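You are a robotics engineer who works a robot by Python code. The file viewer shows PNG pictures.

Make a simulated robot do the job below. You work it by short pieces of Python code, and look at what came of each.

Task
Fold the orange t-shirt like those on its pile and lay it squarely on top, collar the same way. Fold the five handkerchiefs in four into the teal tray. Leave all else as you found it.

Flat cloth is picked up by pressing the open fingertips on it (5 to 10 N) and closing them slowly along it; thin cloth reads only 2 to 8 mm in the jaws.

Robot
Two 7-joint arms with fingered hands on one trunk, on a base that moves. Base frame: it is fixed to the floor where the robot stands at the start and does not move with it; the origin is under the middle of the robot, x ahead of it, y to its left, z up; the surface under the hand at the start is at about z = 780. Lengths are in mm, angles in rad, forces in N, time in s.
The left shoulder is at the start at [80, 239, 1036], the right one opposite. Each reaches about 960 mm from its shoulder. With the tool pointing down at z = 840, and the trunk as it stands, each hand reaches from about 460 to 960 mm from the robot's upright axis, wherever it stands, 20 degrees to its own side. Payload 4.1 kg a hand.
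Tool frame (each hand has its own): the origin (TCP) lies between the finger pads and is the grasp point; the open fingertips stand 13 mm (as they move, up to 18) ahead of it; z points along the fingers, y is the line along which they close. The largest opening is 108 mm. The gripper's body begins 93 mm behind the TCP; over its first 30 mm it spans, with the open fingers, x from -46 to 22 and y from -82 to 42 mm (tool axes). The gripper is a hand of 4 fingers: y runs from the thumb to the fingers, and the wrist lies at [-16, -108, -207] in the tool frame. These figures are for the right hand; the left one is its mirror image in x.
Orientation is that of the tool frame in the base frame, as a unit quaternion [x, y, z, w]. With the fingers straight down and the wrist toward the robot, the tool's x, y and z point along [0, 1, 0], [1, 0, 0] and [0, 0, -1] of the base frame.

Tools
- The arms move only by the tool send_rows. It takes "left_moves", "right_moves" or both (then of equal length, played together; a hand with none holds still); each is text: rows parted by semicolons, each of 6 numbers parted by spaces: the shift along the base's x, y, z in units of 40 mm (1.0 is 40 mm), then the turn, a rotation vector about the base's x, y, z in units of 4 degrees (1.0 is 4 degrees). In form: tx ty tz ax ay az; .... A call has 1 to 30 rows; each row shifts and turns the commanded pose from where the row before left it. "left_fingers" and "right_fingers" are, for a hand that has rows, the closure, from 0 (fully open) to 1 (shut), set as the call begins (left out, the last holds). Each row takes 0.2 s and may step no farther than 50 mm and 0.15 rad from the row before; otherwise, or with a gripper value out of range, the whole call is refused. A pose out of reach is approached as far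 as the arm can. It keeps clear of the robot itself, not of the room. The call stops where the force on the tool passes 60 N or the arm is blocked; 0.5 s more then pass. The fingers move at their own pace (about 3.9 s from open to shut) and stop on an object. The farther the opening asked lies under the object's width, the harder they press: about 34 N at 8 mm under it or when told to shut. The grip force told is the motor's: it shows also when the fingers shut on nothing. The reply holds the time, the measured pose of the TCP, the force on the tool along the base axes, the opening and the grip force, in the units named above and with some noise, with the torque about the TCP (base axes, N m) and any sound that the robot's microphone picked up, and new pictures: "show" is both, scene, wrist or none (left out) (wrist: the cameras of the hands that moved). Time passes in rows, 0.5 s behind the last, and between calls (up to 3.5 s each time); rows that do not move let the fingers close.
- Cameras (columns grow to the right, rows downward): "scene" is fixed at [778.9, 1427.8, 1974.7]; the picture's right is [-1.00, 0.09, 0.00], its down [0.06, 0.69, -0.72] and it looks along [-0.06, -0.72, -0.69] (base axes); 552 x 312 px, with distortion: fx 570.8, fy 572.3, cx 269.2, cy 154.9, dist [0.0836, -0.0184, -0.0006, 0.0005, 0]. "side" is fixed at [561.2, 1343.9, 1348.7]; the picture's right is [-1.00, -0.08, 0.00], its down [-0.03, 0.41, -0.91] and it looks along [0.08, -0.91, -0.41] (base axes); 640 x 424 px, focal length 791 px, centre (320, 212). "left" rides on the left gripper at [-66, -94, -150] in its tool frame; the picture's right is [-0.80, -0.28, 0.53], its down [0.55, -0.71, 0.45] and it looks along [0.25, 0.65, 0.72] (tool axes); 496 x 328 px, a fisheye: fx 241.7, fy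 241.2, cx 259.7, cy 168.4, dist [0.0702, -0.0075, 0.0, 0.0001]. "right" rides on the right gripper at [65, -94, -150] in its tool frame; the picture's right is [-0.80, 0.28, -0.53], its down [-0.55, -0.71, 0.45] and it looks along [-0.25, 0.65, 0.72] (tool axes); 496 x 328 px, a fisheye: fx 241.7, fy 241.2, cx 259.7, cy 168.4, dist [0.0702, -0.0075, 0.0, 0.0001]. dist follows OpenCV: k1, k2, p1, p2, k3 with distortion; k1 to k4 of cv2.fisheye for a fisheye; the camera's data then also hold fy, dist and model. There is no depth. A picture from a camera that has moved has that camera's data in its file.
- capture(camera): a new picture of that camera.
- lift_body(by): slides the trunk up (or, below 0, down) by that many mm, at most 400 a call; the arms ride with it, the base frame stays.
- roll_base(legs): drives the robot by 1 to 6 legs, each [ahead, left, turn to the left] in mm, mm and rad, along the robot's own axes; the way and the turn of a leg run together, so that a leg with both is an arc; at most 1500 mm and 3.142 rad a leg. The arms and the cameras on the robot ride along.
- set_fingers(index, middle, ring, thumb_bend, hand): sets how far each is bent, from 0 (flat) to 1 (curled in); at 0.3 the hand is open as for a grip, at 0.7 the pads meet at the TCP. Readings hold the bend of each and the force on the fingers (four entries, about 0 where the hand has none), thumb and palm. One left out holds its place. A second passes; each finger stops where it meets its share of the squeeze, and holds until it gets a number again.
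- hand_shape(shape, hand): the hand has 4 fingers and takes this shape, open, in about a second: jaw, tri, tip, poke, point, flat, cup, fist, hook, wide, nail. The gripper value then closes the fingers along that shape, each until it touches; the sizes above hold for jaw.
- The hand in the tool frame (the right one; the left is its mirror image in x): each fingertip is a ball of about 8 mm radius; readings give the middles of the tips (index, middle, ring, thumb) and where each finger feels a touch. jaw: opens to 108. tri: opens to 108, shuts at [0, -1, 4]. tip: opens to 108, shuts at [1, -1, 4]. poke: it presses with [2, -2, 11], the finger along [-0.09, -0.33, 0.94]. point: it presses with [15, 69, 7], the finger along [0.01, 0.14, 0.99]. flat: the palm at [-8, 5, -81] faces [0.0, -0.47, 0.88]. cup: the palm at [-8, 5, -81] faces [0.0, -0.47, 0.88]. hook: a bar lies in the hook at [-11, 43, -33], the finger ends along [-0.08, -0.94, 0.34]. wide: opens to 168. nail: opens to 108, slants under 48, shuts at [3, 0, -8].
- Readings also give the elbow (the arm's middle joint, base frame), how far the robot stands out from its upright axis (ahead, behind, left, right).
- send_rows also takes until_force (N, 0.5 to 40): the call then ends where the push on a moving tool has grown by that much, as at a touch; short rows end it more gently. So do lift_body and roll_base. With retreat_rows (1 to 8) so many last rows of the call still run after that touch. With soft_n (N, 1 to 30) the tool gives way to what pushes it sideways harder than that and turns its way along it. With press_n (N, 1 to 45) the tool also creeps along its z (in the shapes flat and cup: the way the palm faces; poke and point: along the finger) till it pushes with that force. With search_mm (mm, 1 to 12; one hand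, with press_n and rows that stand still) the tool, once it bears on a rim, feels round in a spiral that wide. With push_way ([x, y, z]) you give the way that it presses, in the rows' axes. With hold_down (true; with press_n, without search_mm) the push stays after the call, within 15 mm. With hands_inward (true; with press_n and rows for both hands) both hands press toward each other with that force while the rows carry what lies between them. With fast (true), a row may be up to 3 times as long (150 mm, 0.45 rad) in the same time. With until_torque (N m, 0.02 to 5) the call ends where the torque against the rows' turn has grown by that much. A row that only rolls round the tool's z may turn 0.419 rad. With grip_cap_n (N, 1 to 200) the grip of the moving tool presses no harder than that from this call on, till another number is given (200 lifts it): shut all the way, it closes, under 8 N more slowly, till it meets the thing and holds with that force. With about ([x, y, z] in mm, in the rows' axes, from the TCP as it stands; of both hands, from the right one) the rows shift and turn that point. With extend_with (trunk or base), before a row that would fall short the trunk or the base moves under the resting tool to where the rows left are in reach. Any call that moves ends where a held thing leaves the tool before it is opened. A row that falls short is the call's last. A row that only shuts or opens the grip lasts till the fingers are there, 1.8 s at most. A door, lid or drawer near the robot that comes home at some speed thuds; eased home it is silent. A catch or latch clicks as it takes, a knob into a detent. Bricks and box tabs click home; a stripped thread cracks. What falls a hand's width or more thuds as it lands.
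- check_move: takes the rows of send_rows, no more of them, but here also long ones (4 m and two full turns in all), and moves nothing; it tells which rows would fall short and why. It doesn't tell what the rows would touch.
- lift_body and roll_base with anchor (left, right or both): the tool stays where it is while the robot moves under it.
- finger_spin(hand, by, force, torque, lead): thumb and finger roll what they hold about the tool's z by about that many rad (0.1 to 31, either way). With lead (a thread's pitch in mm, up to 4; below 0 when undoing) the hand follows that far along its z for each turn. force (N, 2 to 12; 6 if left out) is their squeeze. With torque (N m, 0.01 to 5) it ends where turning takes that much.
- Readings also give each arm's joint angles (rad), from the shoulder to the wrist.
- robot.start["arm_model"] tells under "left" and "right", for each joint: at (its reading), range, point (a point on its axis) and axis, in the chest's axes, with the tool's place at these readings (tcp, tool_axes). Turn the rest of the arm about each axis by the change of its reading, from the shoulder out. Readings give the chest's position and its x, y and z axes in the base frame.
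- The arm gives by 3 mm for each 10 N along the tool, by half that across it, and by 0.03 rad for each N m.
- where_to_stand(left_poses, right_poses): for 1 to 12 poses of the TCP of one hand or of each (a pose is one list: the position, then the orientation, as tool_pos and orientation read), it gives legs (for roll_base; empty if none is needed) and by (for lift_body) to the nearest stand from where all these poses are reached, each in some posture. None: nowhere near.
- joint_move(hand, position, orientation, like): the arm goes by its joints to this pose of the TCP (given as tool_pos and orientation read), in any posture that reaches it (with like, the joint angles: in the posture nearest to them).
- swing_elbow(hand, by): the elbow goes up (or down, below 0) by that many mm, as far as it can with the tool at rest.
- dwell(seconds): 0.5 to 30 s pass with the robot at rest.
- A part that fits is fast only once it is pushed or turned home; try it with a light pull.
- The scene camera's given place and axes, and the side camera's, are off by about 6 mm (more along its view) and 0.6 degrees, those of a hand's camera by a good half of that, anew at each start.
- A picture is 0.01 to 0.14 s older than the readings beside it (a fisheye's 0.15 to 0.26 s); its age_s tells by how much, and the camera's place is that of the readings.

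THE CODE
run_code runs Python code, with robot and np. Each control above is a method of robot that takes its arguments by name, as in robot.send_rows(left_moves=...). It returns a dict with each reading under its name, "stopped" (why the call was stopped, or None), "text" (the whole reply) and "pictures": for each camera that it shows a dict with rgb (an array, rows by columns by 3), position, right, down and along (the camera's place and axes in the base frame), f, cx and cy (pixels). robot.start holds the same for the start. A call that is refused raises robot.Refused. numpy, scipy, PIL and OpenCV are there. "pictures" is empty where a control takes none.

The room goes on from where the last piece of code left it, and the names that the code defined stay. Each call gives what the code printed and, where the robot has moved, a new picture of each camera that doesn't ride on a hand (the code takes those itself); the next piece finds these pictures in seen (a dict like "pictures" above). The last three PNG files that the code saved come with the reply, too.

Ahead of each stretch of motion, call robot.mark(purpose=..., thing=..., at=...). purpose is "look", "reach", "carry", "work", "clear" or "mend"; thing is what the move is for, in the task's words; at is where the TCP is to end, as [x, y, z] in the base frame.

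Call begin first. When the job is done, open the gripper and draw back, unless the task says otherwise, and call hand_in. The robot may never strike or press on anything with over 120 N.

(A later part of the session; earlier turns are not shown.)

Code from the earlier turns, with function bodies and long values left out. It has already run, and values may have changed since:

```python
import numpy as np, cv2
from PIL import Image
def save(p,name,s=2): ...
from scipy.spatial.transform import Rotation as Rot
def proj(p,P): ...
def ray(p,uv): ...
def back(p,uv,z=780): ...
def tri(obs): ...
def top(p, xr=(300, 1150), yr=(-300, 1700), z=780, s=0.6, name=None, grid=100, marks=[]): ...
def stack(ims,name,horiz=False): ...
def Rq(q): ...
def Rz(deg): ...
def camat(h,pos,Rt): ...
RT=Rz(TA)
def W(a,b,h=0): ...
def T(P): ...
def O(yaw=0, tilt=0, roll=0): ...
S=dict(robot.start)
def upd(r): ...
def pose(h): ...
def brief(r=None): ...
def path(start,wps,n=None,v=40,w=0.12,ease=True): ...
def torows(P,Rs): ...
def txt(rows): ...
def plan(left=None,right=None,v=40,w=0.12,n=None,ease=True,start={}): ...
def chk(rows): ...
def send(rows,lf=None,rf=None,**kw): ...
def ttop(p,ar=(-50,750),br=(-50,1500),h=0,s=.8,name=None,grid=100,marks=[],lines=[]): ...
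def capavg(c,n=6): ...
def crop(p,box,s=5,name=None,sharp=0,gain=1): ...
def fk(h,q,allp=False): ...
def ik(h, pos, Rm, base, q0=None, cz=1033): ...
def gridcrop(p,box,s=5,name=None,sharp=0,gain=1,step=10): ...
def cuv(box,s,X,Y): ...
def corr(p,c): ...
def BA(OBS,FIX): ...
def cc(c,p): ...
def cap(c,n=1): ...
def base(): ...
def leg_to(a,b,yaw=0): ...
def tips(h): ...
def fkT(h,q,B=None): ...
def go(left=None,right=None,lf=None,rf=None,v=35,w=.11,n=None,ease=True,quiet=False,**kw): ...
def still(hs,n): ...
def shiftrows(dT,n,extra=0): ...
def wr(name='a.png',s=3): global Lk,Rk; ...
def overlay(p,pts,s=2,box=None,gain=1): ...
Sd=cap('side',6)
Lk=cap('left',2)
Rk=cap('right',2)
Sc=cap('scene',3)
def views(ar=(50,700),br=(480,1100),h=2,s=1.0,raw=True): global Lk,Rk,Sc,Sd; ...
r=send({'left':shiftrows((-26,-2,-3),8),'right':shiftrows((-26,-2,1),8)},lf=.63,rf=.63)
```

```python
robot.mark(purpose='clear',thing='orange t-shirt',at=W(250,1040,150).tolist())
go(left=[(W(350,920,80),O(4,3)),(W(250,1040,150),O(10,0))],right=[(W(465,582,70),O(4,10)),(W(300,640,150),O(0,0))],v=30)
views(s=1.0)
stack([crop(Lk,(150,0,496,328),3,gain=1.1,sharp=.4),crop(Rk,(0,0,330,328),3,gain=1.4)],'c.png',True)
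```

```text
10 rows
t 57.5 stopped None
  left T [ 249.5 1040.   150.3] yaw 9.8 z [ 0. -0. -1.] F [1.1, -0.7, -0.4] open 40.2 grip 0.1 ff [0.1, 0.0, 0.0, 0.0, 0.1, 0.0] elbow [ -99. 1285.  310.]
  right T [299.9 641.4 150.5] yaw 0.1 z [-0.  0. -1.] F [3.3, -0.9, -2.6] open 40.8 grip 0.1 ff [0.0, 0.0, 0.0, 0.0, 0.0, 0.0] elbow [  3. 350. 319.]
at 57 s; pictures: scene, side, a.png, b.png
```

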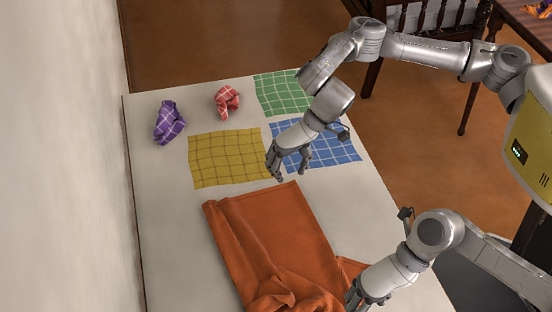

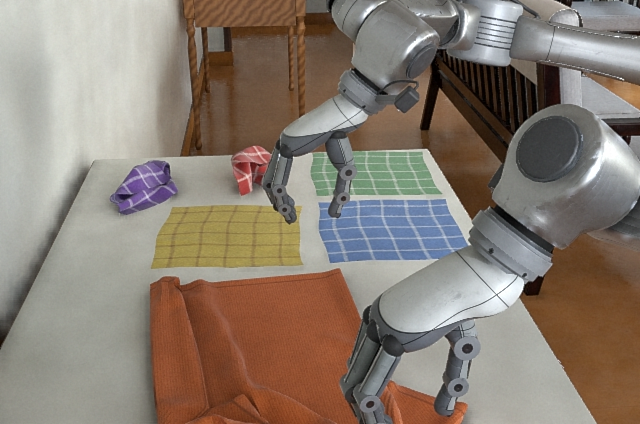

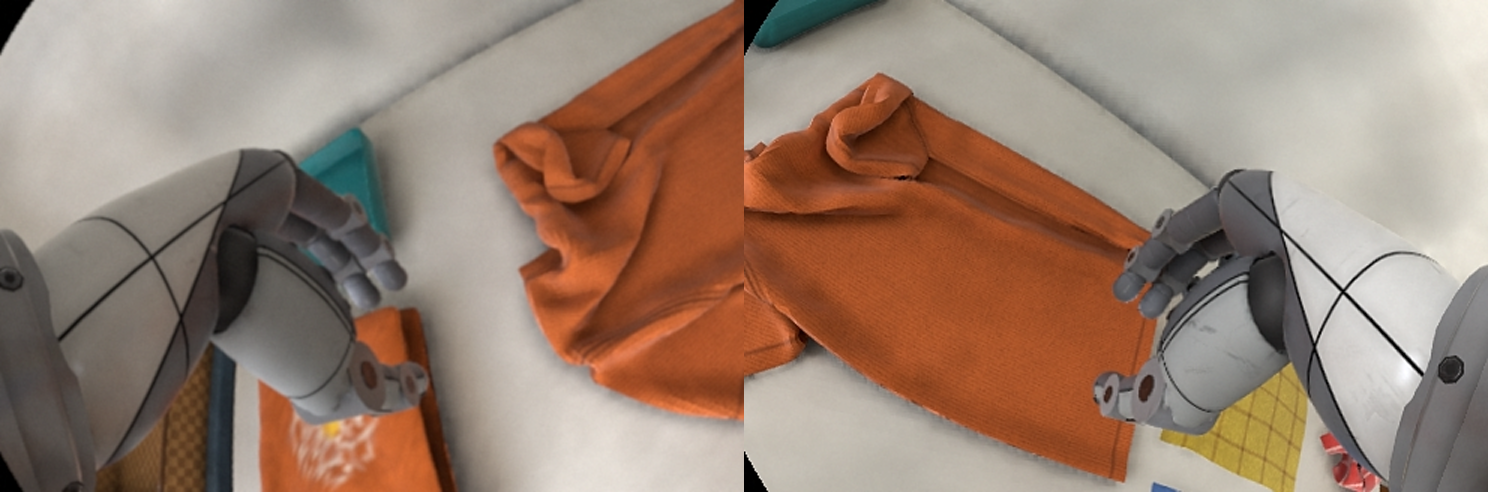

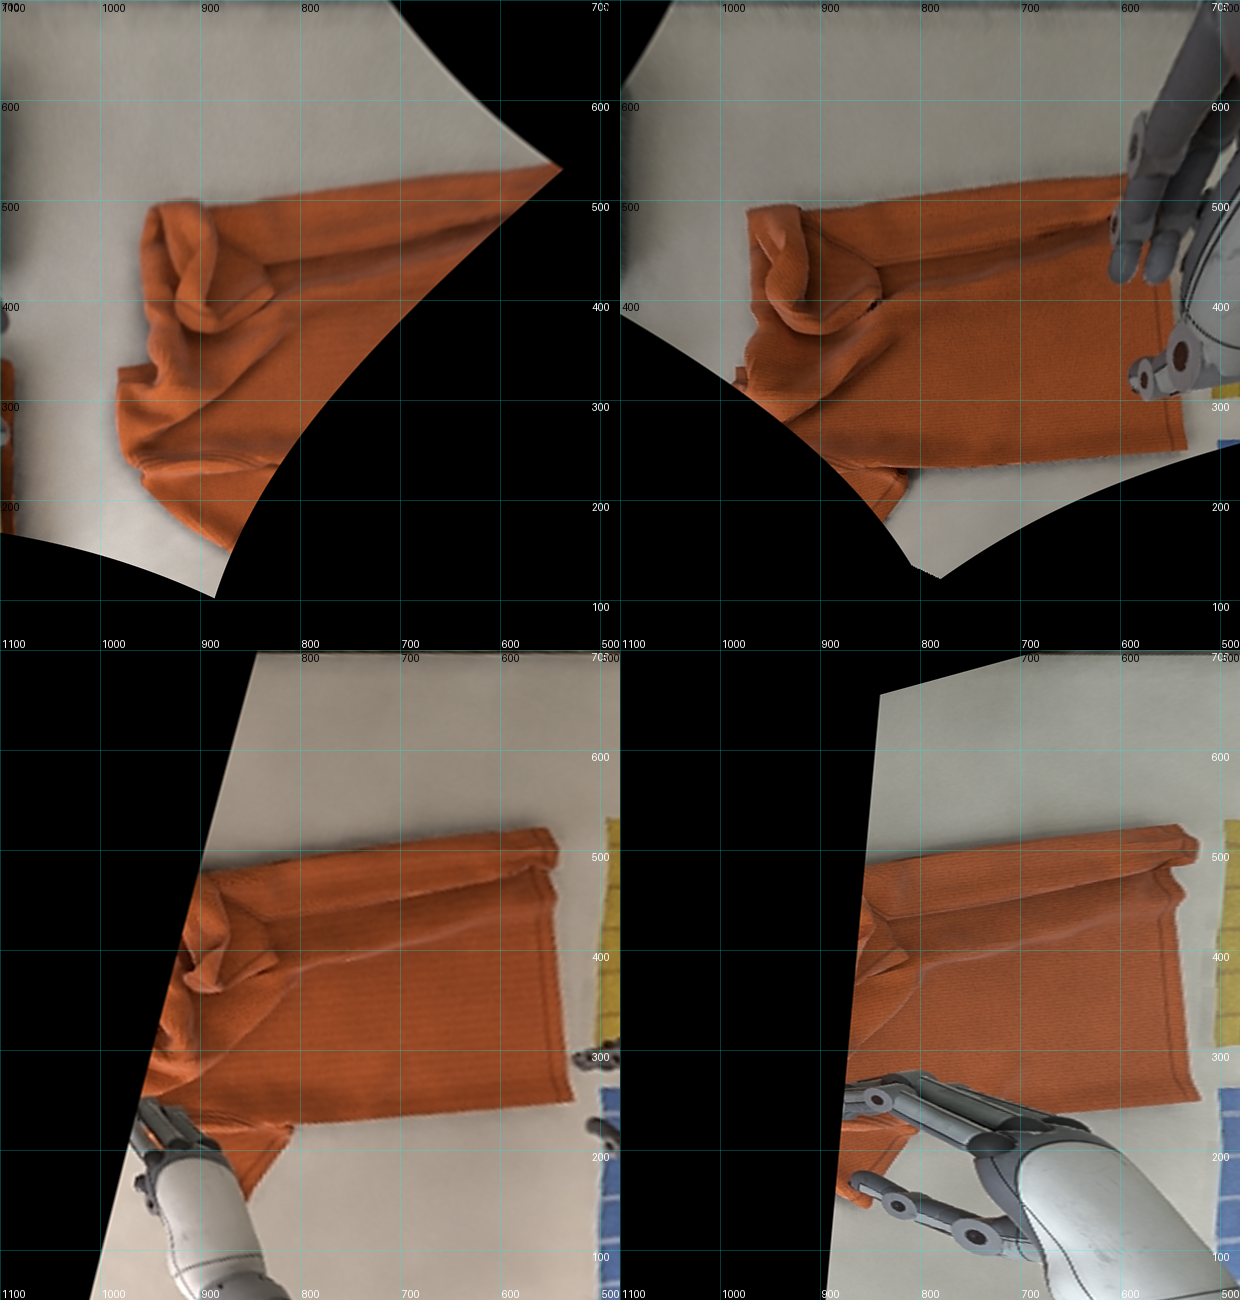

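```python
Lk=cap('left',10);Rk=cap('right',8); Sc=cap('scene',8); Sd=cap('side',8)
crop(Lk,(310,60,496,300),5,'a.png',1.0,1.3)
crop(Rk,(0,30,200,260),5,'b.png',.4,1.5)
stack([crop(Sc,(190,170,400,312),5,None,.4,1.3),crop(Sd,(130,250,400,424),4,None,.3,1.3)],'c.png')
```

```text
at 57 s; pictures: a.png, b.png, c.png
```

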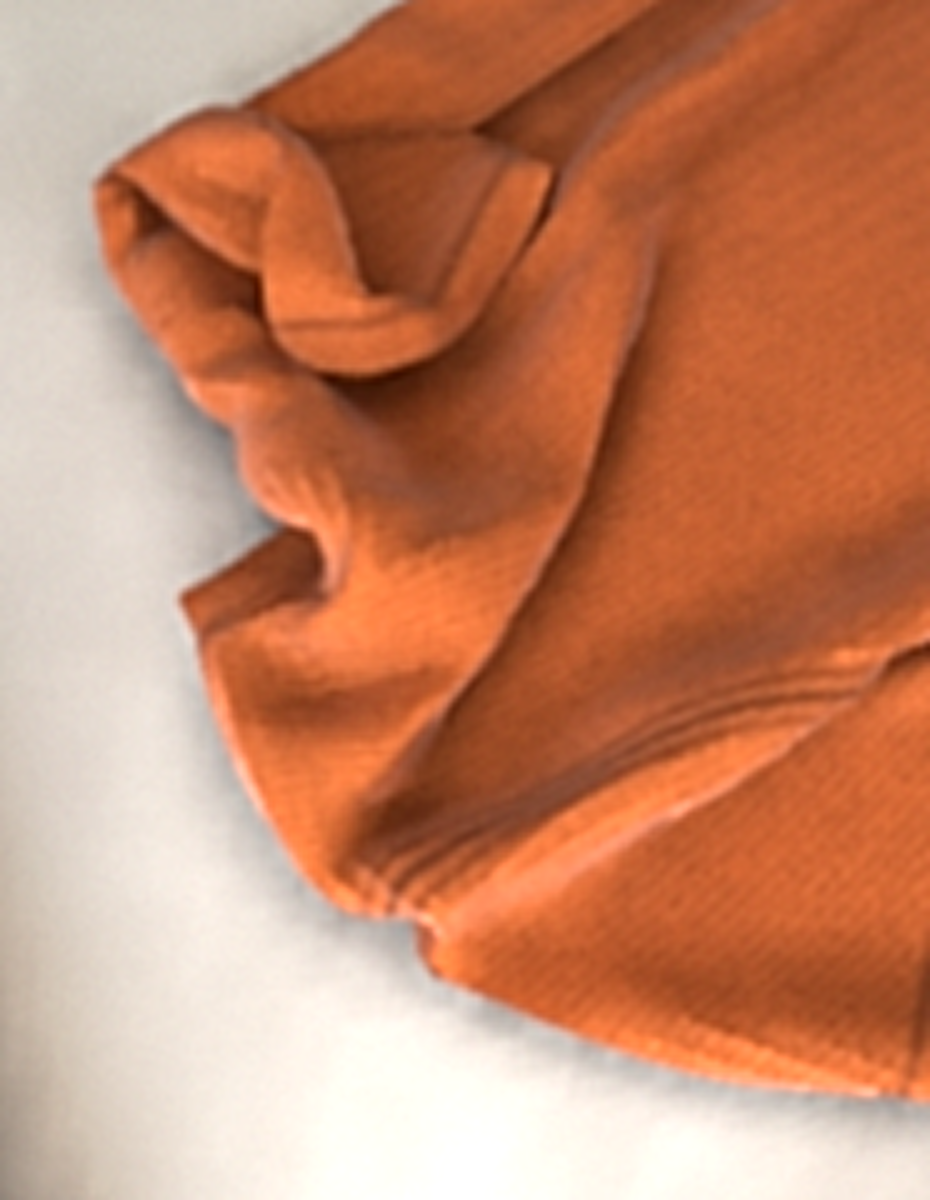

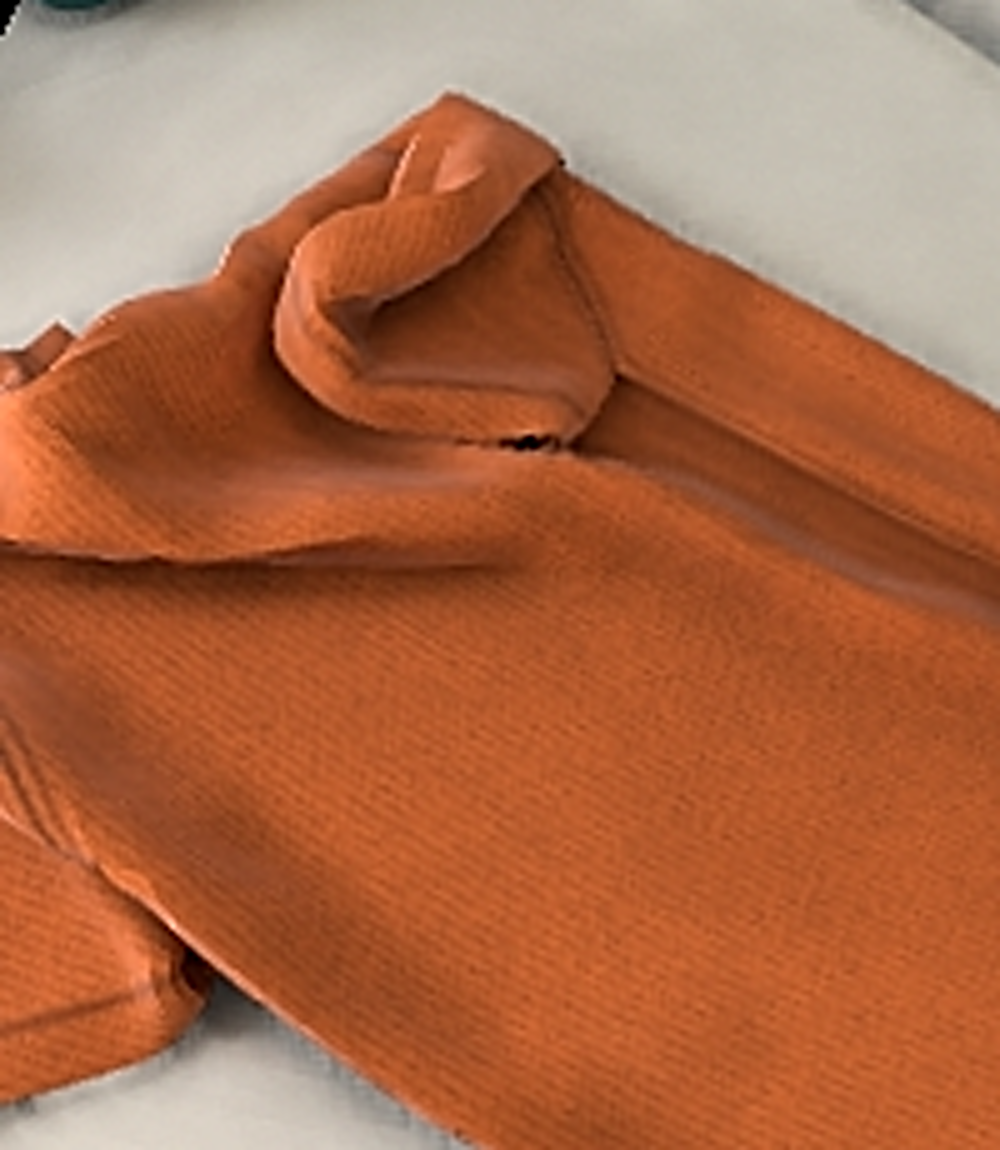

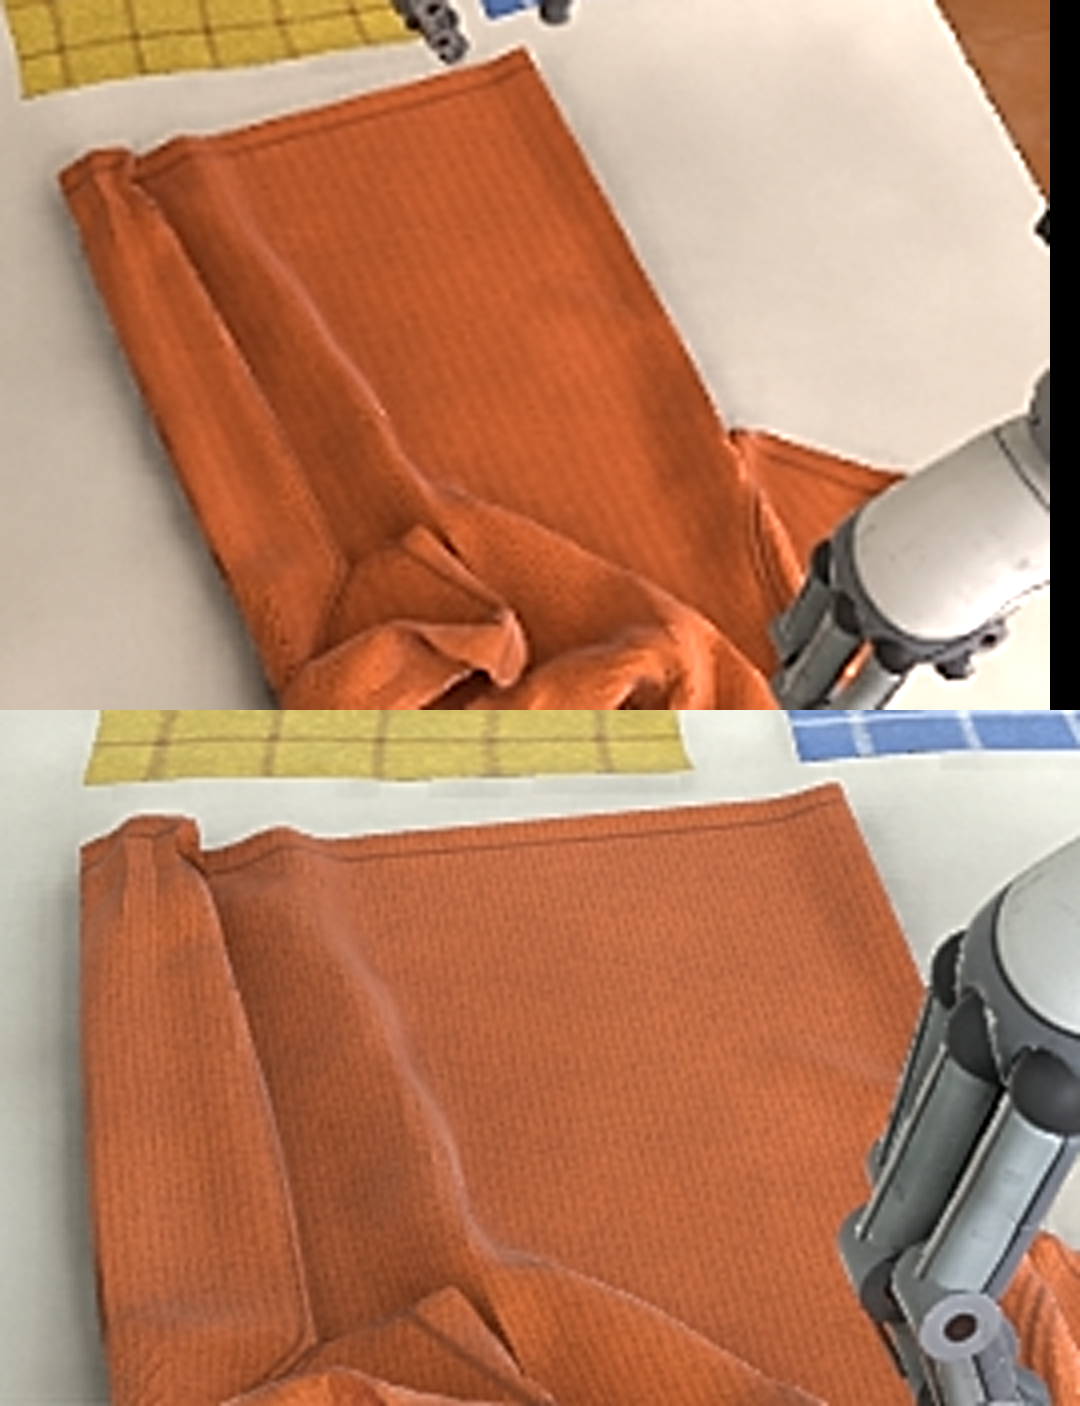

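```python
bl=(310,60);br_=(0,30);bs=(190,170)
for n,o in dict(collar=[(Lk,cuv(bl,5,182,597)),(Rk,cuv(br_,5,57,322))],
  tip=[(Lk,cuv(bl,5,272,330)),(Rk,cuv(br_,5,277,330)),(Sc,cuv(bs,5,510,685))],
  cuffin=[(Lk,cuv(bl,5,555,170)),(Rk,cuv(br_,5,578,440)),(Sc,cuv(bs,5,420,525))],
  cuffmid=[(Lk,cuv(bl,5,385,372)),(Rk,cuv(br_,5,340,415)),(Sc,cuv(bs,5,520,625))],
  corner=[(Lk,cuv(bl,5,97,185)),(Rk,cuv(br_,5,448,93))],
  armpit=[(Lk,cuv(bl,5,475,133)),(Rk,cuv(br_,5,615,372)),(Sc,cuv(bs,5,346,567))]).items():
    X,e=tri(o); print(n,T(X).round(),np.round(e,1))
for B in[(-325,850,0),(-320,900,0)]:
    print(B,[(round(e,1),q.round(1).tolist()) for e,q in[ik(h,W(a,b,hh),O(y,t),B) for h,a,b,hh,y,t in[('right',385,905,20,20,0),('right',625,925,170,25,30),('right',325,915,20,20,0),('left',322,968,12,-70,0),('left',335,1030,30,-70,0),('left',170,870,12,0,0),('right',485,570,12,0,0)]]])
```

```text
collar [331. 981.   4.] [1.1 1.1]
tip [375. 925.  18.] [9.4 8.5 1.6]
cuffin [393. 831.  18.] [0.8 2.2 1.9]
cuffmid [362. 896.   9.] [8.5 5.7 5.4]
corner [465. 951.  27.] [0.8 0.8]
armpit [428. 840.   8.] [1.6 1.9 1.8]
(-325, 850, 0) [(np.float64(0.0), [1.4, 0.5, -1.2, 1.3, -2.1, 1.1, -2.4]), (np.float64(21.0), [1.6, 0.3, -1.4, 0.4, -1.6, 0.4, -3.0]), (np.float64(0.0), [1.4, 0.5, -1.2, 1.5, -2.2, 1.2, -2.2]), (np.float64(0.0), [1.1, 0.9, -1.0, 1.8, 1.5, -1.0, -0.2]), (np.float64(0.0), [1.1, 1.0, -0.9, 1.8, 1.6, -1.1, -0.3]), (np.float64(0.0), [1.2, 0.7, -1.4, 2.4, 0.7, -1.8, 1.9]), (np.float64(0.0), [1.2, 0.9, -1.1, 1.0, -2.0, 1.0, -2.7])]
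(-320, 900, 0) [(np.float64(0.0), [1.4, 0.6, -1.2, 1.4, -2.1, 1.1, -2.4]), (np.float64(16.3), [1.6, 0.4, -1.4, 0.5, -1.6, 0.4, -3.0]), (np.float64(0.0), [1.4, 0.7, -1.2, 1.6, -2.1, 1.2, -2.2]), (np.float64(0.0), [1.2, 0.9, -1.1, 1.8, 1.5, -1.0, -0.1]), (np.float64(0.0), [1.1, 0.9, -0.9, 1.8, 1.6, -1.1, -0.2]), (np.float64(0.0), [1.4, 0.6, -1.5, 2.3, 0.8, -1.8, 2.0]), (np.float64(0.0), [1.2, 1.0, -1.0, 1.0, -1.9, 1.0, -2.8])]
at 57 s; pictures: none, as the robot has not moved
```

```python
B=(-320,870,0); q0=np.array(S['right_joint angles']); print(q0)
seed=[1.4,.6,-1.2,1.4,1.0,-1.1,.7]
print([(round(e,1),q.round(1).tolist()) for e,q in[ik('right',W(a,b,hh),O(y,t),B,seed) for a,b,hh,y,t in[(385,905,20,20,0),(625,925,170,25,30),(615,925,170,25,35),(325,915,20,20,0),(485,570,12,0,0),(480,1000,12,60,0),(480,790,12,70,0),(270,560,12,0,0)]]])
e,q=ik('right',W(385,850,160),O(20),B,seed); print(e,q.round(2))
for u in np.linspace(0,1,9):
    p,R_,pts=fkT('right',q0+(q-q0)*u,B); print(p.round(),(RT.T@R_[:,2]).round(2),pts[3].round())
```

```text
[ 1.504  0.871 -1.079  1.433 -1.993  1.374 -2.244]
[(np.float64(0.0), [1.3, 0.5, -1.2, 1.7, 0.8, -1.3, 1.1]), (np.float64(0.0), [1.5, 0.3, -1.2, 0.7, 0.9, -0.5, 0.6]), (np.float64(0.0), [1.4, 0.3, -1.1, 0.9, 0.6, -0.5, 0.8]), (np.float64(0.0), [1.3, 0.6, -1.2, 1.9, 0.8, -1.4, 1.2]), (np.float64(0.0), [1.2, 0.9, -1.1, 1.4, 1.0, -1.0, 0.9]), (np.float64(0.0), [1.5, 0.1, -1.0, 0.6, 1.4, -1.0, -0.3]), (np.float64(0.0), [1.3, 0.5, -0.9, 1.0, 1.6, -1.2, -0.6]), (np.float64(0.0), [0.9, 1.4, -1.1, 2.3, 0.8, -1.1, 1.3])]
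0.0009181392656749953 [ 1.47  0.72 -1.11  1.76  1.09 -1.35  1.01]
[402. 744. 156.] [ 0.  0. -1.] [105. 458. 320.]
[352. 886. 209.] [-0.14  0.64 -0.76] [108. 464. 316.]
[314. 969. 317.] [-0.2   0.97 -0.14] [111. 469. 312.]
[324. 984. 427.] [0.04 0.88 0.48] [115. 475. 308.]
[380. 952. 484.] [0.53 0.52 0.67] [118. 481. 304.]
[448. 909. 460.] [0.93 0.17 0.33] [120. 487. 300.]
[482. 878. 371.] [ 0.95 -0.01 -0.31] [123. 493. 296.]
[460. 862. 258.] [ 0.56 -0.04 -0.83] [126. 499. 292.]
[385. 850. 161.] [-0. -0. -1.] [128. 505. 288.]
at 57 s; pictures: none, as the robot has not moved
```

```python
robot.mark(purpose='mend',thing='orange t-shirt, tucked shoulder',at=W(380,880,130).tolist())
r=upd(robot.roll_base(legs=[leg_to(-322,870)])); brief(r); print(base())
e,q=ik('right',W(375,870,130),O(25),base(),seed); print(e,q.round(2))
try:
    r=upd(robot.joint_move(hand='right',position=W(375,870,130).tolist(),orientation=Rot.from_matrix(O(25)).as_quat().tolist(),like=q.tolist())); brief(r); print(S['right_joint angles'])
except robot.Refused as ex: print('refused',ex)
views(ar=(150,600),br=(700,1150),s=1.4,h=10)
```

```text
t 59.5 stopped None
  left T [ 359.6 1146.8  150.7] yaw 9.0 z [ 0. -0. -1.] F [0.6, 0.5, -0.1] open 40.2 grip 0.1 ff [0.1, 0.0, 0.0, 0.1, 0.0, 0.0] elbow [  14. 1396.  310.]
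  right T [403.7 747.4 150.9] yaw -0.8 z [-0.  0. -1.] F [0.9, -0.1, 0.3] open 40.8 grip 0.1 ff [0.1, 0.1, 0.1, 0.1, 0.0, 0.1] elbow [103. 461. 319.]
(np.float64(-322.41010770761295), np.float64(873.094715622518), np.float64(-0.08890060082833351))
0.0008634086398377896 [ 1.43  0.69 -1.13  1.77  1.06 -1.29  0.96]
t 64.3 stopped None
  left T [ 359.9 1147.3  150.3] yaw 9.0 z [ 0. -0. -1.] F [0.4, -1.6, 0.0] open 40.2 grip 0.1 ff [0.0, 0.0, 0.0, 0.0, 0.0, 0.0] elbow [  14. 1396.  313.]
  right T [375.2 869.7 129.6] yaw 25.2 z [-0.  0. -1.] F [2.7, 1.0, -1.2] open 40.8 grip 0.0 ff [0.1, 0.0, 0.1, 0.0, 0.1, 0.0] elbow [128. 509. 267.]
[1.421, 0.7, -1.117, 1.792, 1.058, -1.304, 0.965]
at 64 s; pictures: scene, side, a.png, b.png
```

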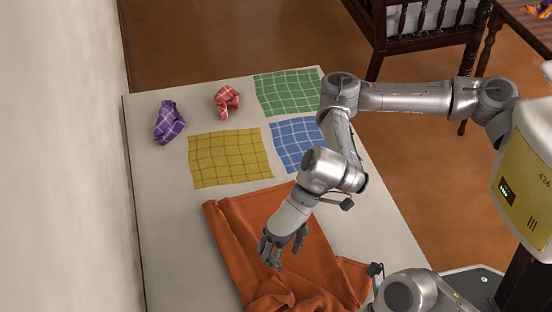

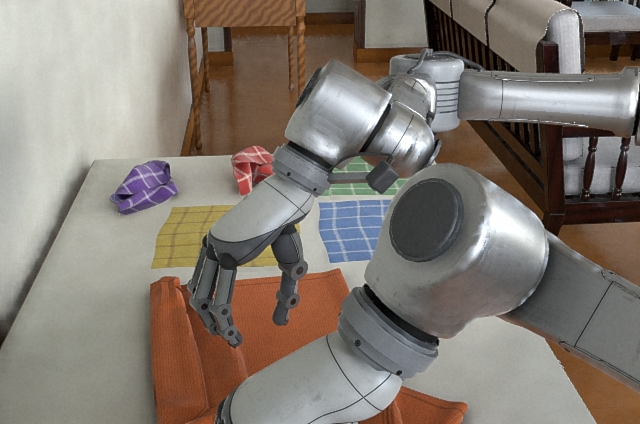

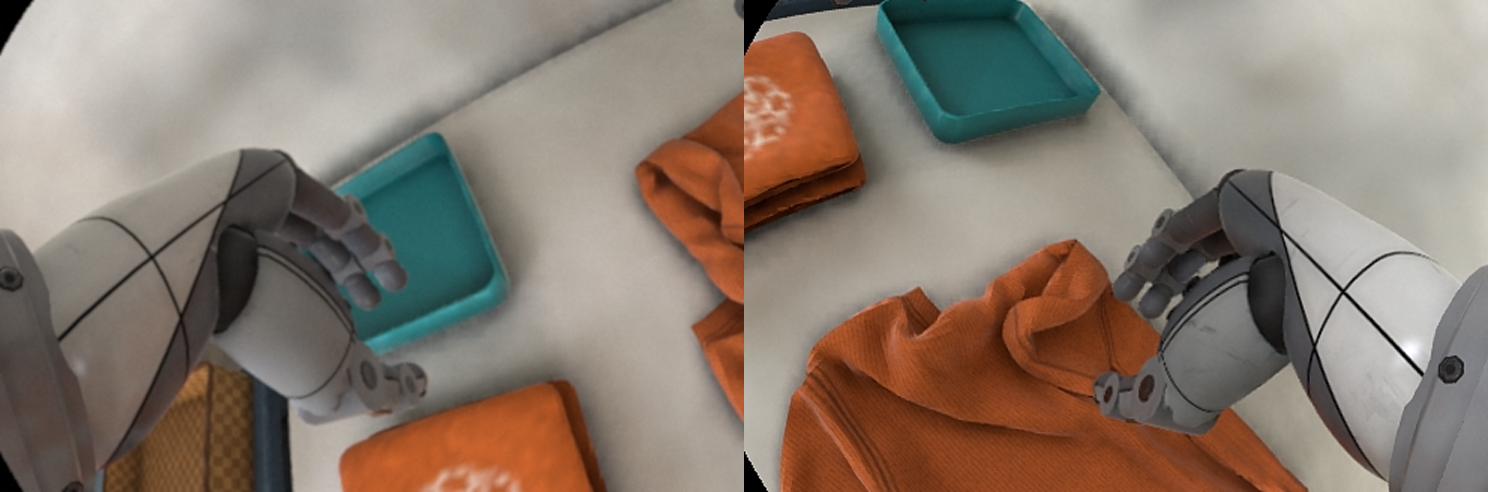

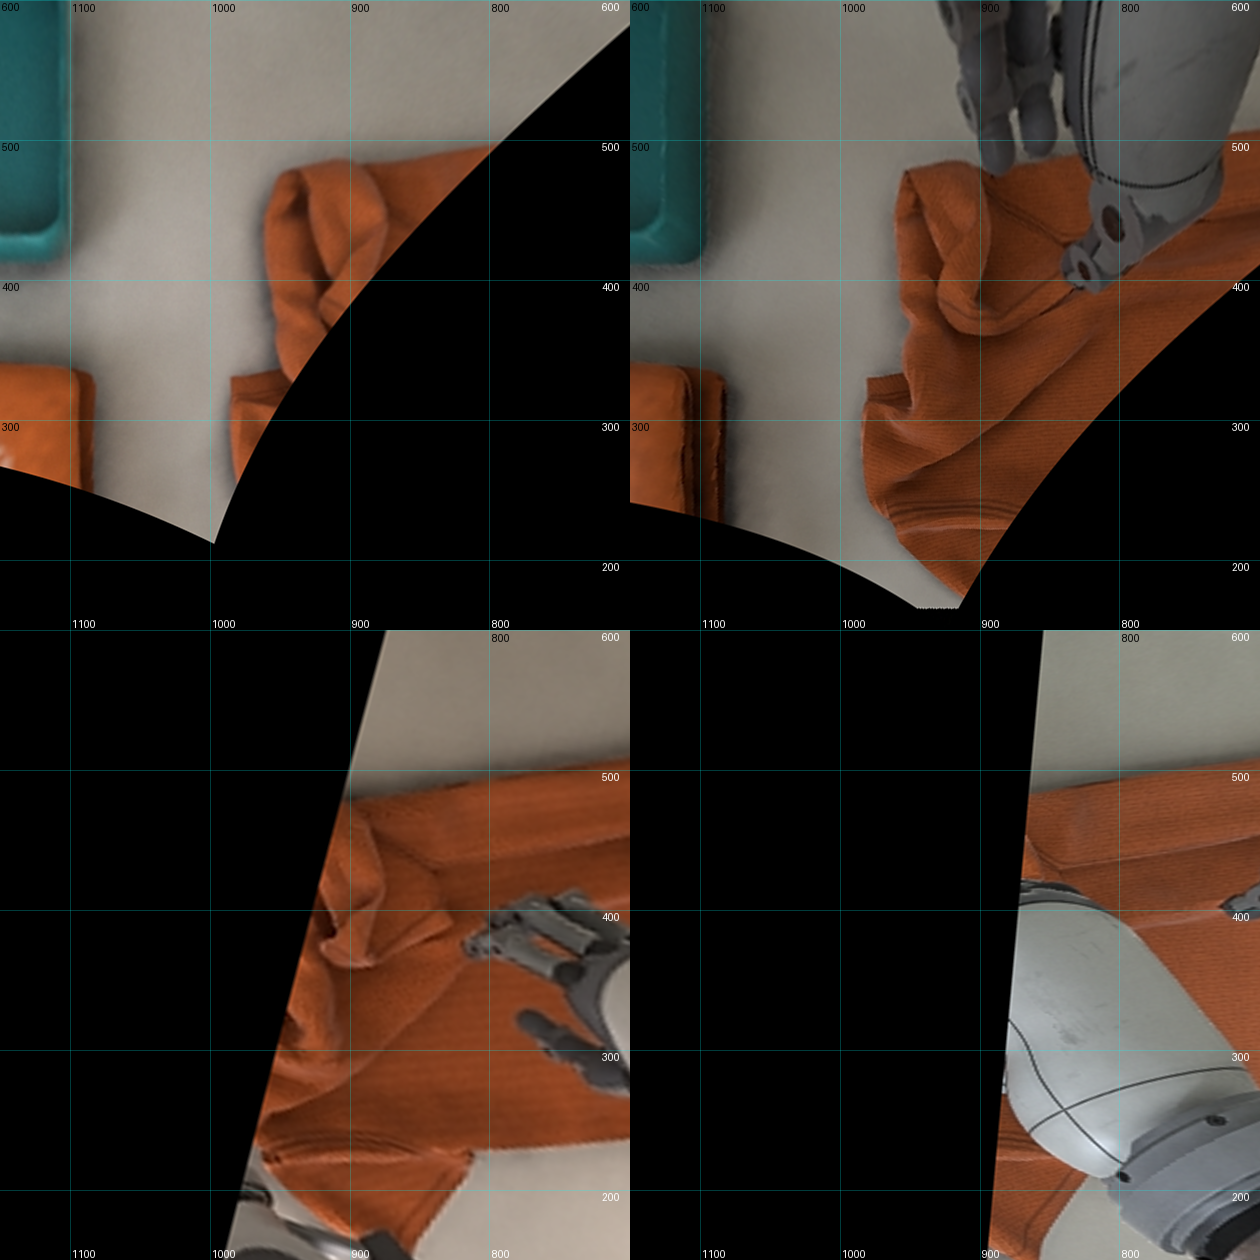

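```python
LkT=cap('left',6); RkT=cap('right',6); Rk=RkT; Lk=LkT; Sc=cap('scene',8)
gridcrop(Rk,(90,150,270,290),6,'a.png',.4,1.6)
gridcrop(Sc,(235,260,325,312),11,'b.png',.6,1.3)
gridcrop(Lk,(410,80,496,260),6,'c.png',.8,1.4)
```

```text
at 64 s; pictures: a.png, b.png, c.png
```

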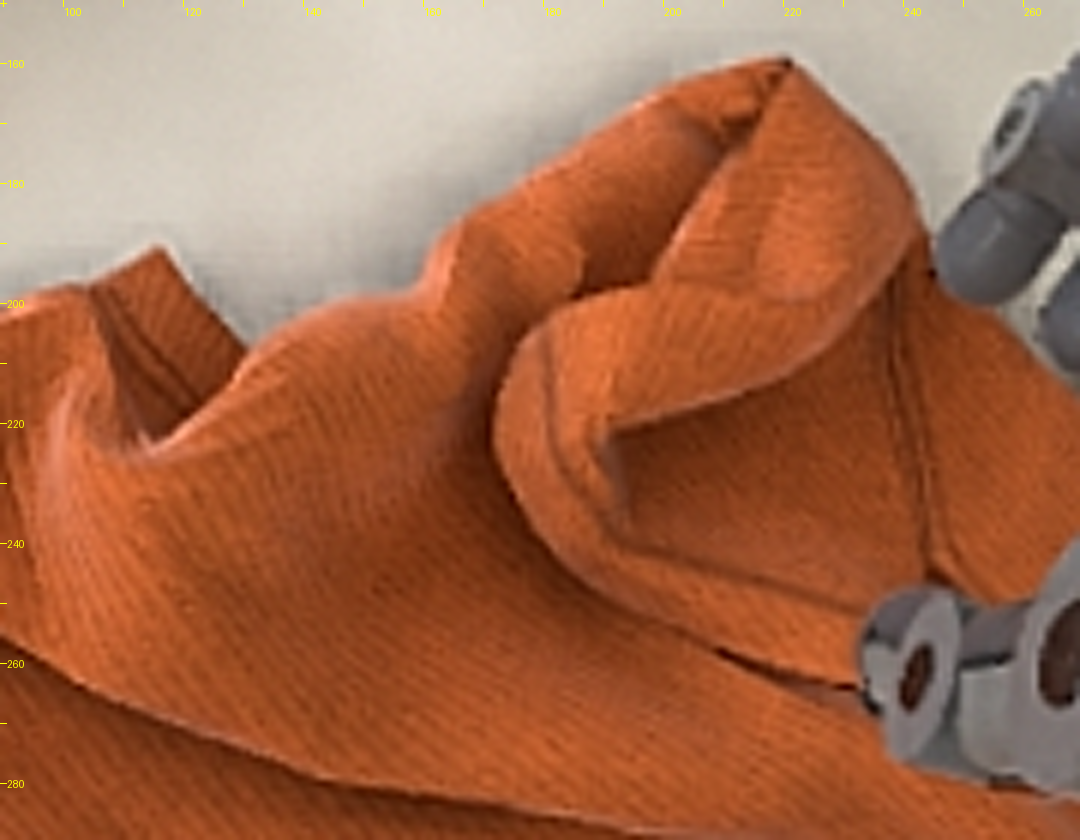

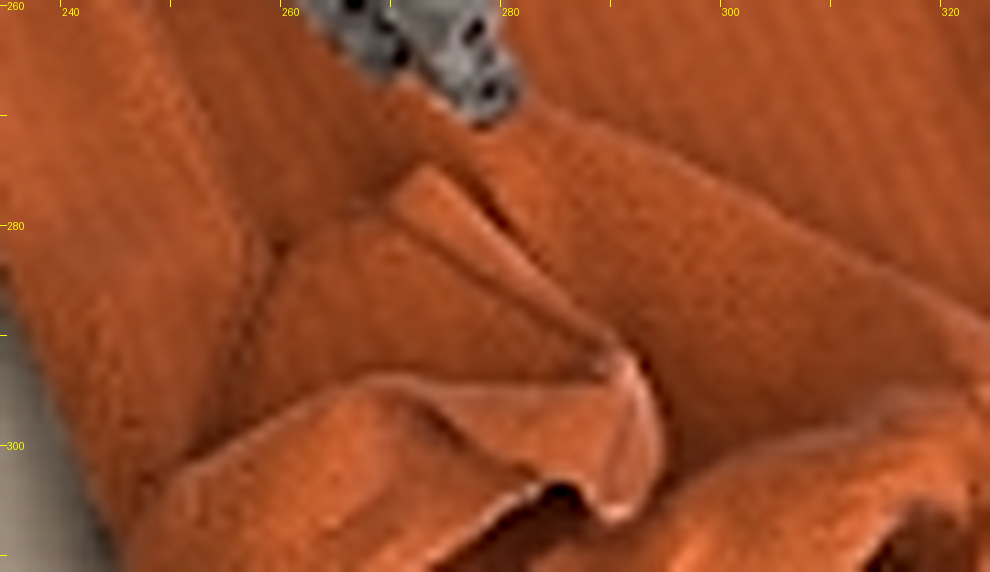

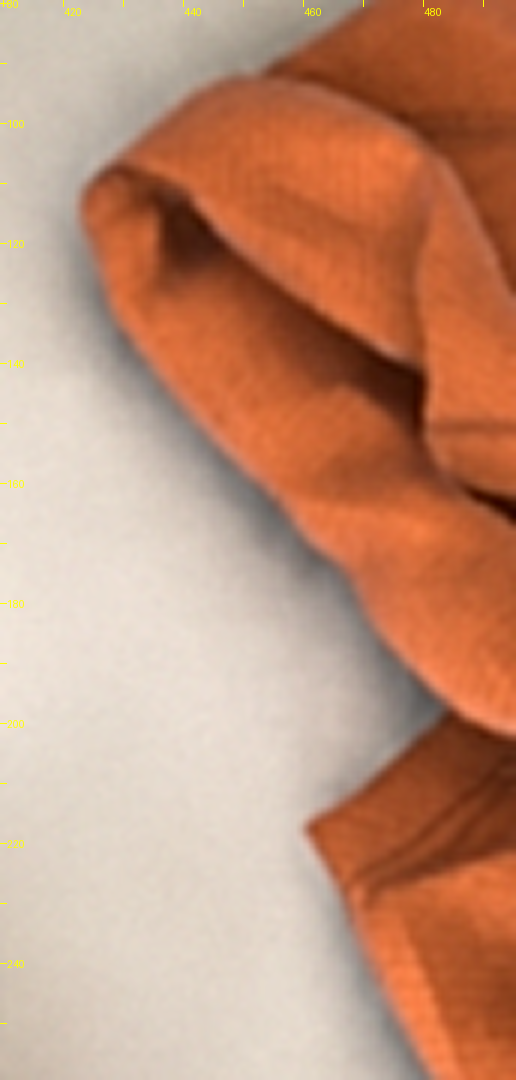

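```python
for n,o in dict(st=[(Rk,(180.5,202)),(Lk,(481,151)),(Sc,(289.5,306))],col=[(Rk,(116,191)),(Lk,(460.5,217.5))],bend=[(Rk,(193,239)),(Sc,(289,293))],ridge=[(Rk,(191,221)),(Sc,(290,294))],notch=[(Rk,(198,196)),(Lk,(480,141))],neck=[(Rk,(104,197)),(Lk,(469,229))]).items():
    X,e=tri(o); print(n,T(X).round(),np.round(e,1))
rows=plan(left=[(W(335,1020,90),O(-55)),(W(320,966,24),O(-65,1.8))],right=[(W(380,900,70),O(25)),(W(380,908,40),O(25))]); print(chk(rows))
```

```text
st [380. 929.  28.] [0.5 0.4 0.6]
col [331. 983.   3.] [0.3 0.3]
bend [370. 888.  16.] [1.6 1.6]
ridge [372. 904.  38.] [1.1 1.1]
notch [394. 923.  34.] [5. 5.]
neck [315. 982.   7.] [0.4 0.4]
every row is in reach
left fingertips at the last pose, as now bent (base frame): [[620.0, 722.0, 803.0], [635.0, 734.0, 803.0], [650.0, 743.0, 807.0], [598.0, 775.0, 802.0]]
right fingertips at the last pose, as now bent (base frame): [[698.0, 727.0, 818.0], [709.0, 711.0, 818.0], [718.0, 697.0, 822.0], [658.0, 686.0, 819.0]]
at 64 s; pictures: scene, side
```

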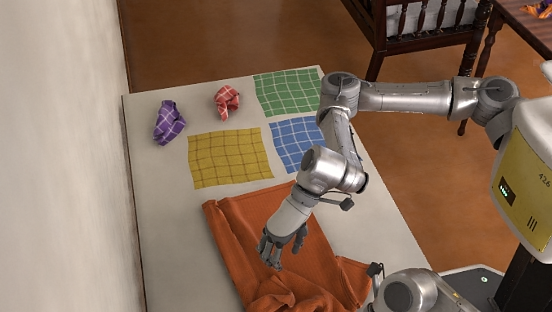

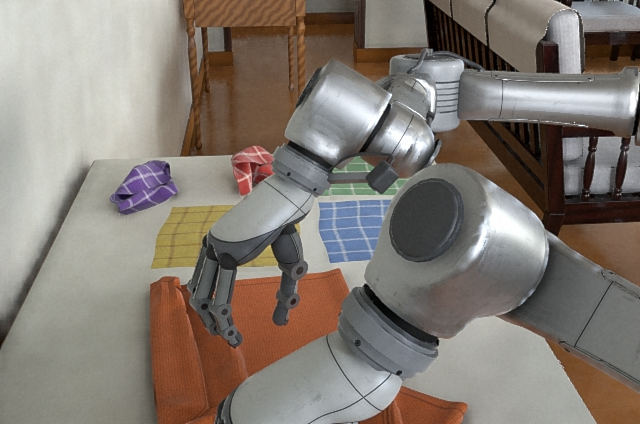

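```python
robot.mark(purpose='mend',thing='orange t-shirt, far sleeve tip',at=W(378,912,25).tolist())
go(right=[(W(378,910,60),O(32)),(W(378,912,25),O(32,1.8))],v=25)
r=send(still(('right',),8),rf=1); brief(r)
go(right=[(W(400,914,90),O(28,4)),(W(470,918,150),O(20,12))],left=[(W(330,1080,110),O(-45))],v=25)
views(ar=(150,600),br=(700,1150),s=1.4,h=5)
```

```text
6 rows
t 65.9 stopped None
  left T [ 359.8 1147.3  150.4] yaw 9.0 z [ 0. -0. -1.] F [0.4, -1.3, 0.0] open 40.2 grip 0.2 ff [0.1, 0.0, 0.0, 0.1, 0.0, 0.0] elbow [  14. 1396.  312.]
  right T [377.6 912.3  25.4] yaw 31.9 z [ 0.03  0.01 -1.  ] F [0.9, -0.6, -0.4] open 40.8 grip 0.1 ff [0.0, 0.0, 0.1, 0.0, 0.0, 0.1] elbow [129. 533. 202.]
t 70.0 stopped None
  left T [ 359.9 1147.4  150.3] yaw 9.0 z [ 0. -0. -1.] F [0.5, -1.2, 0.2] open 40.2 grip 0.0 ff [0.1, 0.0, 0.0, 0.0, 0.1, 0.0] elbow [  14. 1396.  312.]
  right T [377.6 912.2  25.6] yaw 31.9 z [ 0.03  0.01 -1.  ] F [1.0, -0.4, -0.4] open 0.0 grip 34.1 ff [0.0, 0.1, 0.0, 0.0, 0.0, 0.0] elbow [129. 533. 201.]
10 rows
t 72.5 stopped None
  left T [ 329.9 1080.1  110.3] yaw -45.0 z [ 0.  0. -1.] F [0.3, -0.5, -0.9] open 40.2 grip 0.1 ff [0.1, 0.0, 0.1, 0.1, 0.1, 0.1] elbow [  10. 1402.  292.]
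  right T [469.5 917.8 150.4] yaw 19.9 z [ 0.19  0.07 -0.98] F [-0.2, 0.6, -0.3] open 0.0 grip 33.9 ff [0.0, 0.0, 0.1, 0.0, 0.0, 0.0] elbow [145. 573. 259.]
at 73 s; pictures: scene, side, a.png, b.png
```

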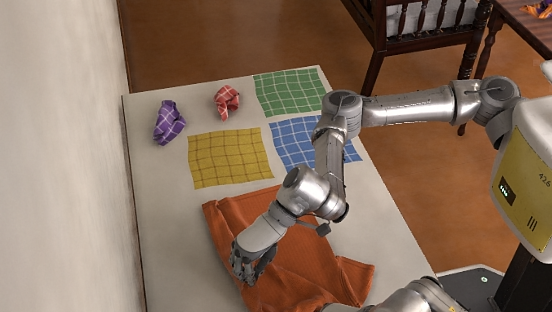

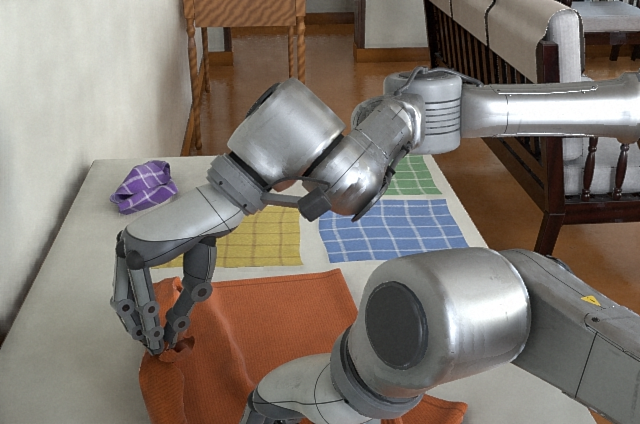

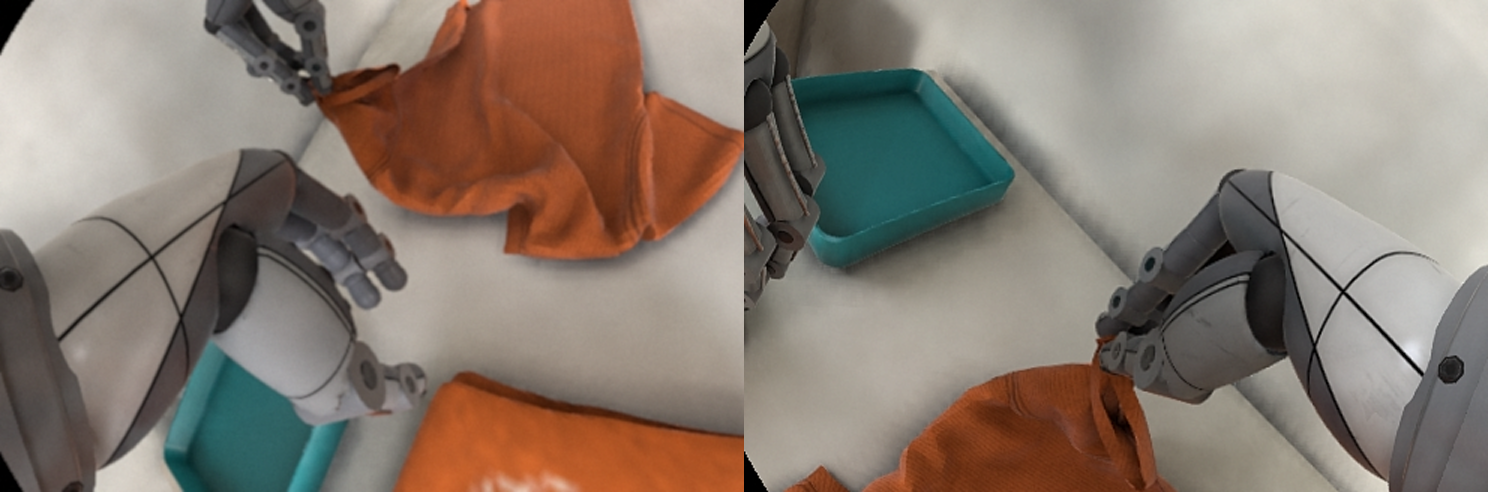

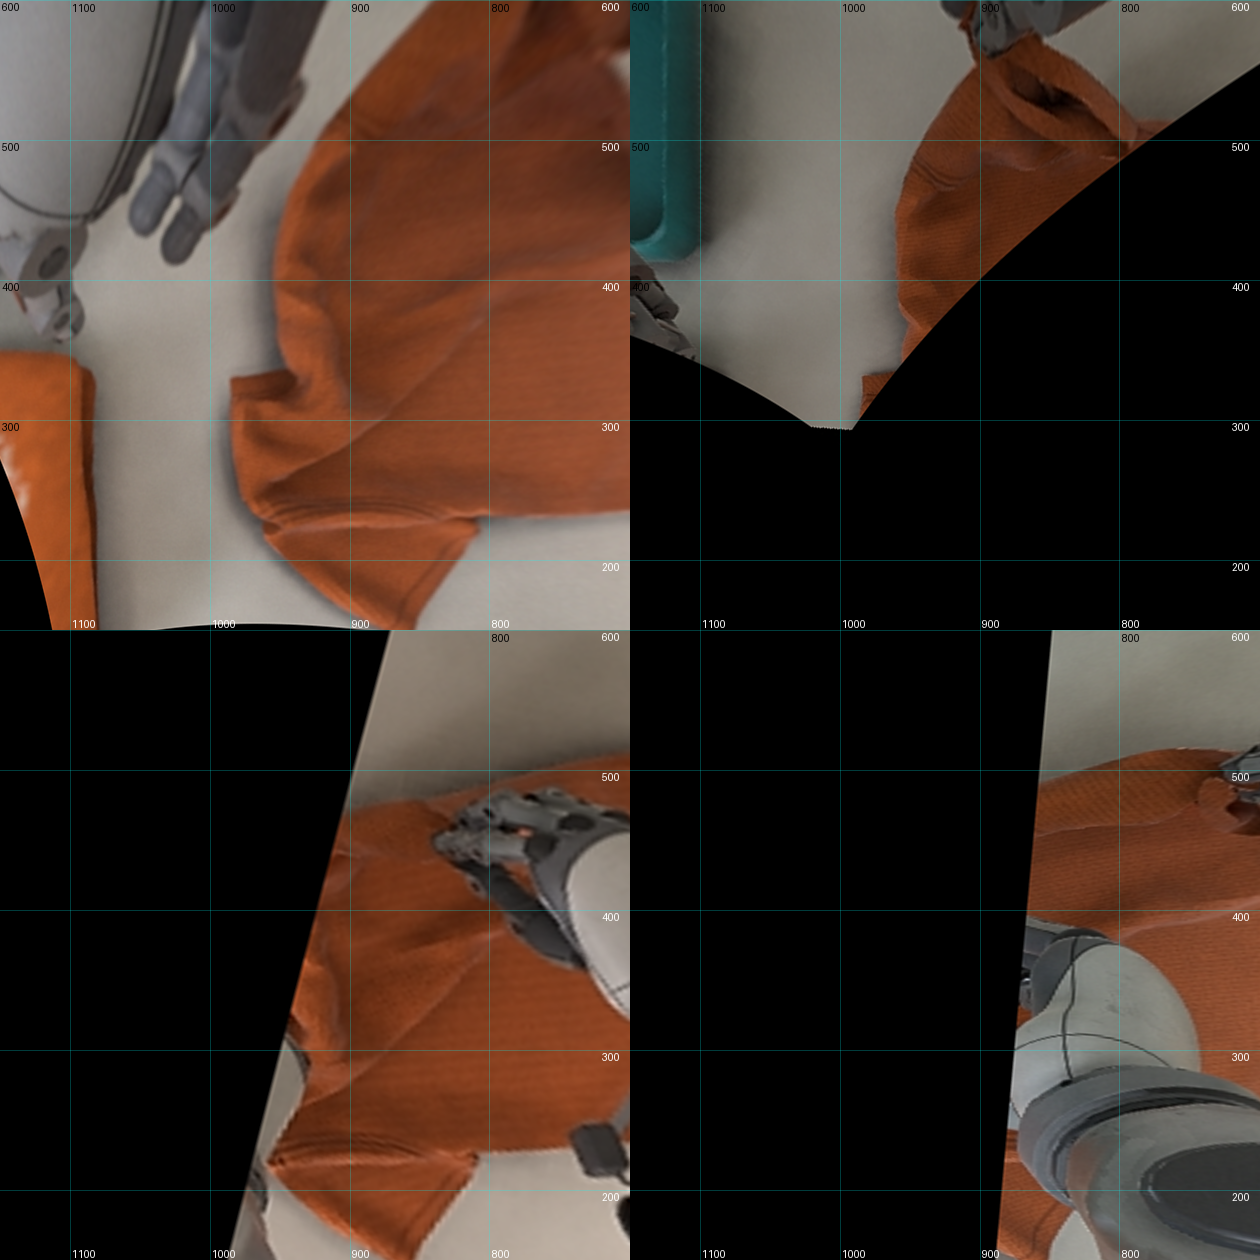

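```python
robot.mark(purpose='mend',thing='orange t-shirt, collar tip',at=W(312,972,13).tolist())
go(left=[(W(313,985,65),O(-75,1)),(W(312,972,22),O(-80,1.8))],lf=.76,v=25)
r=send(still(('left',),5),press_n=6); brief(r); print(tips('left').round())
wr('c.png')
r=send(still(('left',),6),lf=1,press_n=6); brief(r)
wr('a.png')
```

```text
8 rows
t 74.7 stopped None
  left T [312.1 972.3  22.2] yaw -80.1 z [ 0.   -0.03 -1.  ] F [-0.4, 1.0, 0.9] open 24.5 grip 0.1 ff [0.1, 0.0, 0.0, 0.0, 0.0, 0.1] elbow [  69. 1339.  230.]
  right T [470.  917.4 149.9] yaw 19.9 z [ 0.19  0.07 -0.98] F [0.8, 1.6, -0.4] open 0.0 grip 33.8 ff [0.1, 0.0, 0.0, 0.1, 0.1, 0.0] elbow [145. 573. 259.]
t 76.2 stopped None
  left T [311.6 972.3  16.4] yaw -80.0 z [ 0.01 -0.03 -1.  ] F [-0.1, 1.7, 1.3] open 24.5 grip 0.0 ff [0.1, 0.1, 0.0, 0.0, 0.0, 0.0] elbow [  68. 1339.  226.]
  right T [470.1 917.4 149.8] yaw 19.9 z [ 0.19  0.07 -0.98] F [0.5, 1.4, -0.6] open 0.0 grip 34.3 ff [0.0, 0.0, 0.1, 0.1, 0.0, 0.1] elbow [145. 573. 259.]
[[307. 952.  13.]
 [325. 954.  13.]
 [342. 956.  17.]
 [309. 994.  13.]]
t 79.5 stopped None
  left T [312.5 972.3  13.1] yaw -79.9 z [ 0.01 -0.03 -1.  ] F [0.0, 2.8, 6.3] open 0.0 grip 34.6 ff [0.0, 0.0, 0.0, 0.0, 0.0, 0.0] elbow [  69. 1338.  224.]
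  right T [469.9 917.5 150. ] yaw 19.9 z [ 0.19  0.07 -0.98] F [0.7, 1.2, -0.7] open 0.0 grip 34.4 ff [0.0, 0.0, 0.0, 0.0, 0.0, 0.0] elbow [145. 573. 259.]
at 80 s; pictures: scene, side, c.png, a.png
```

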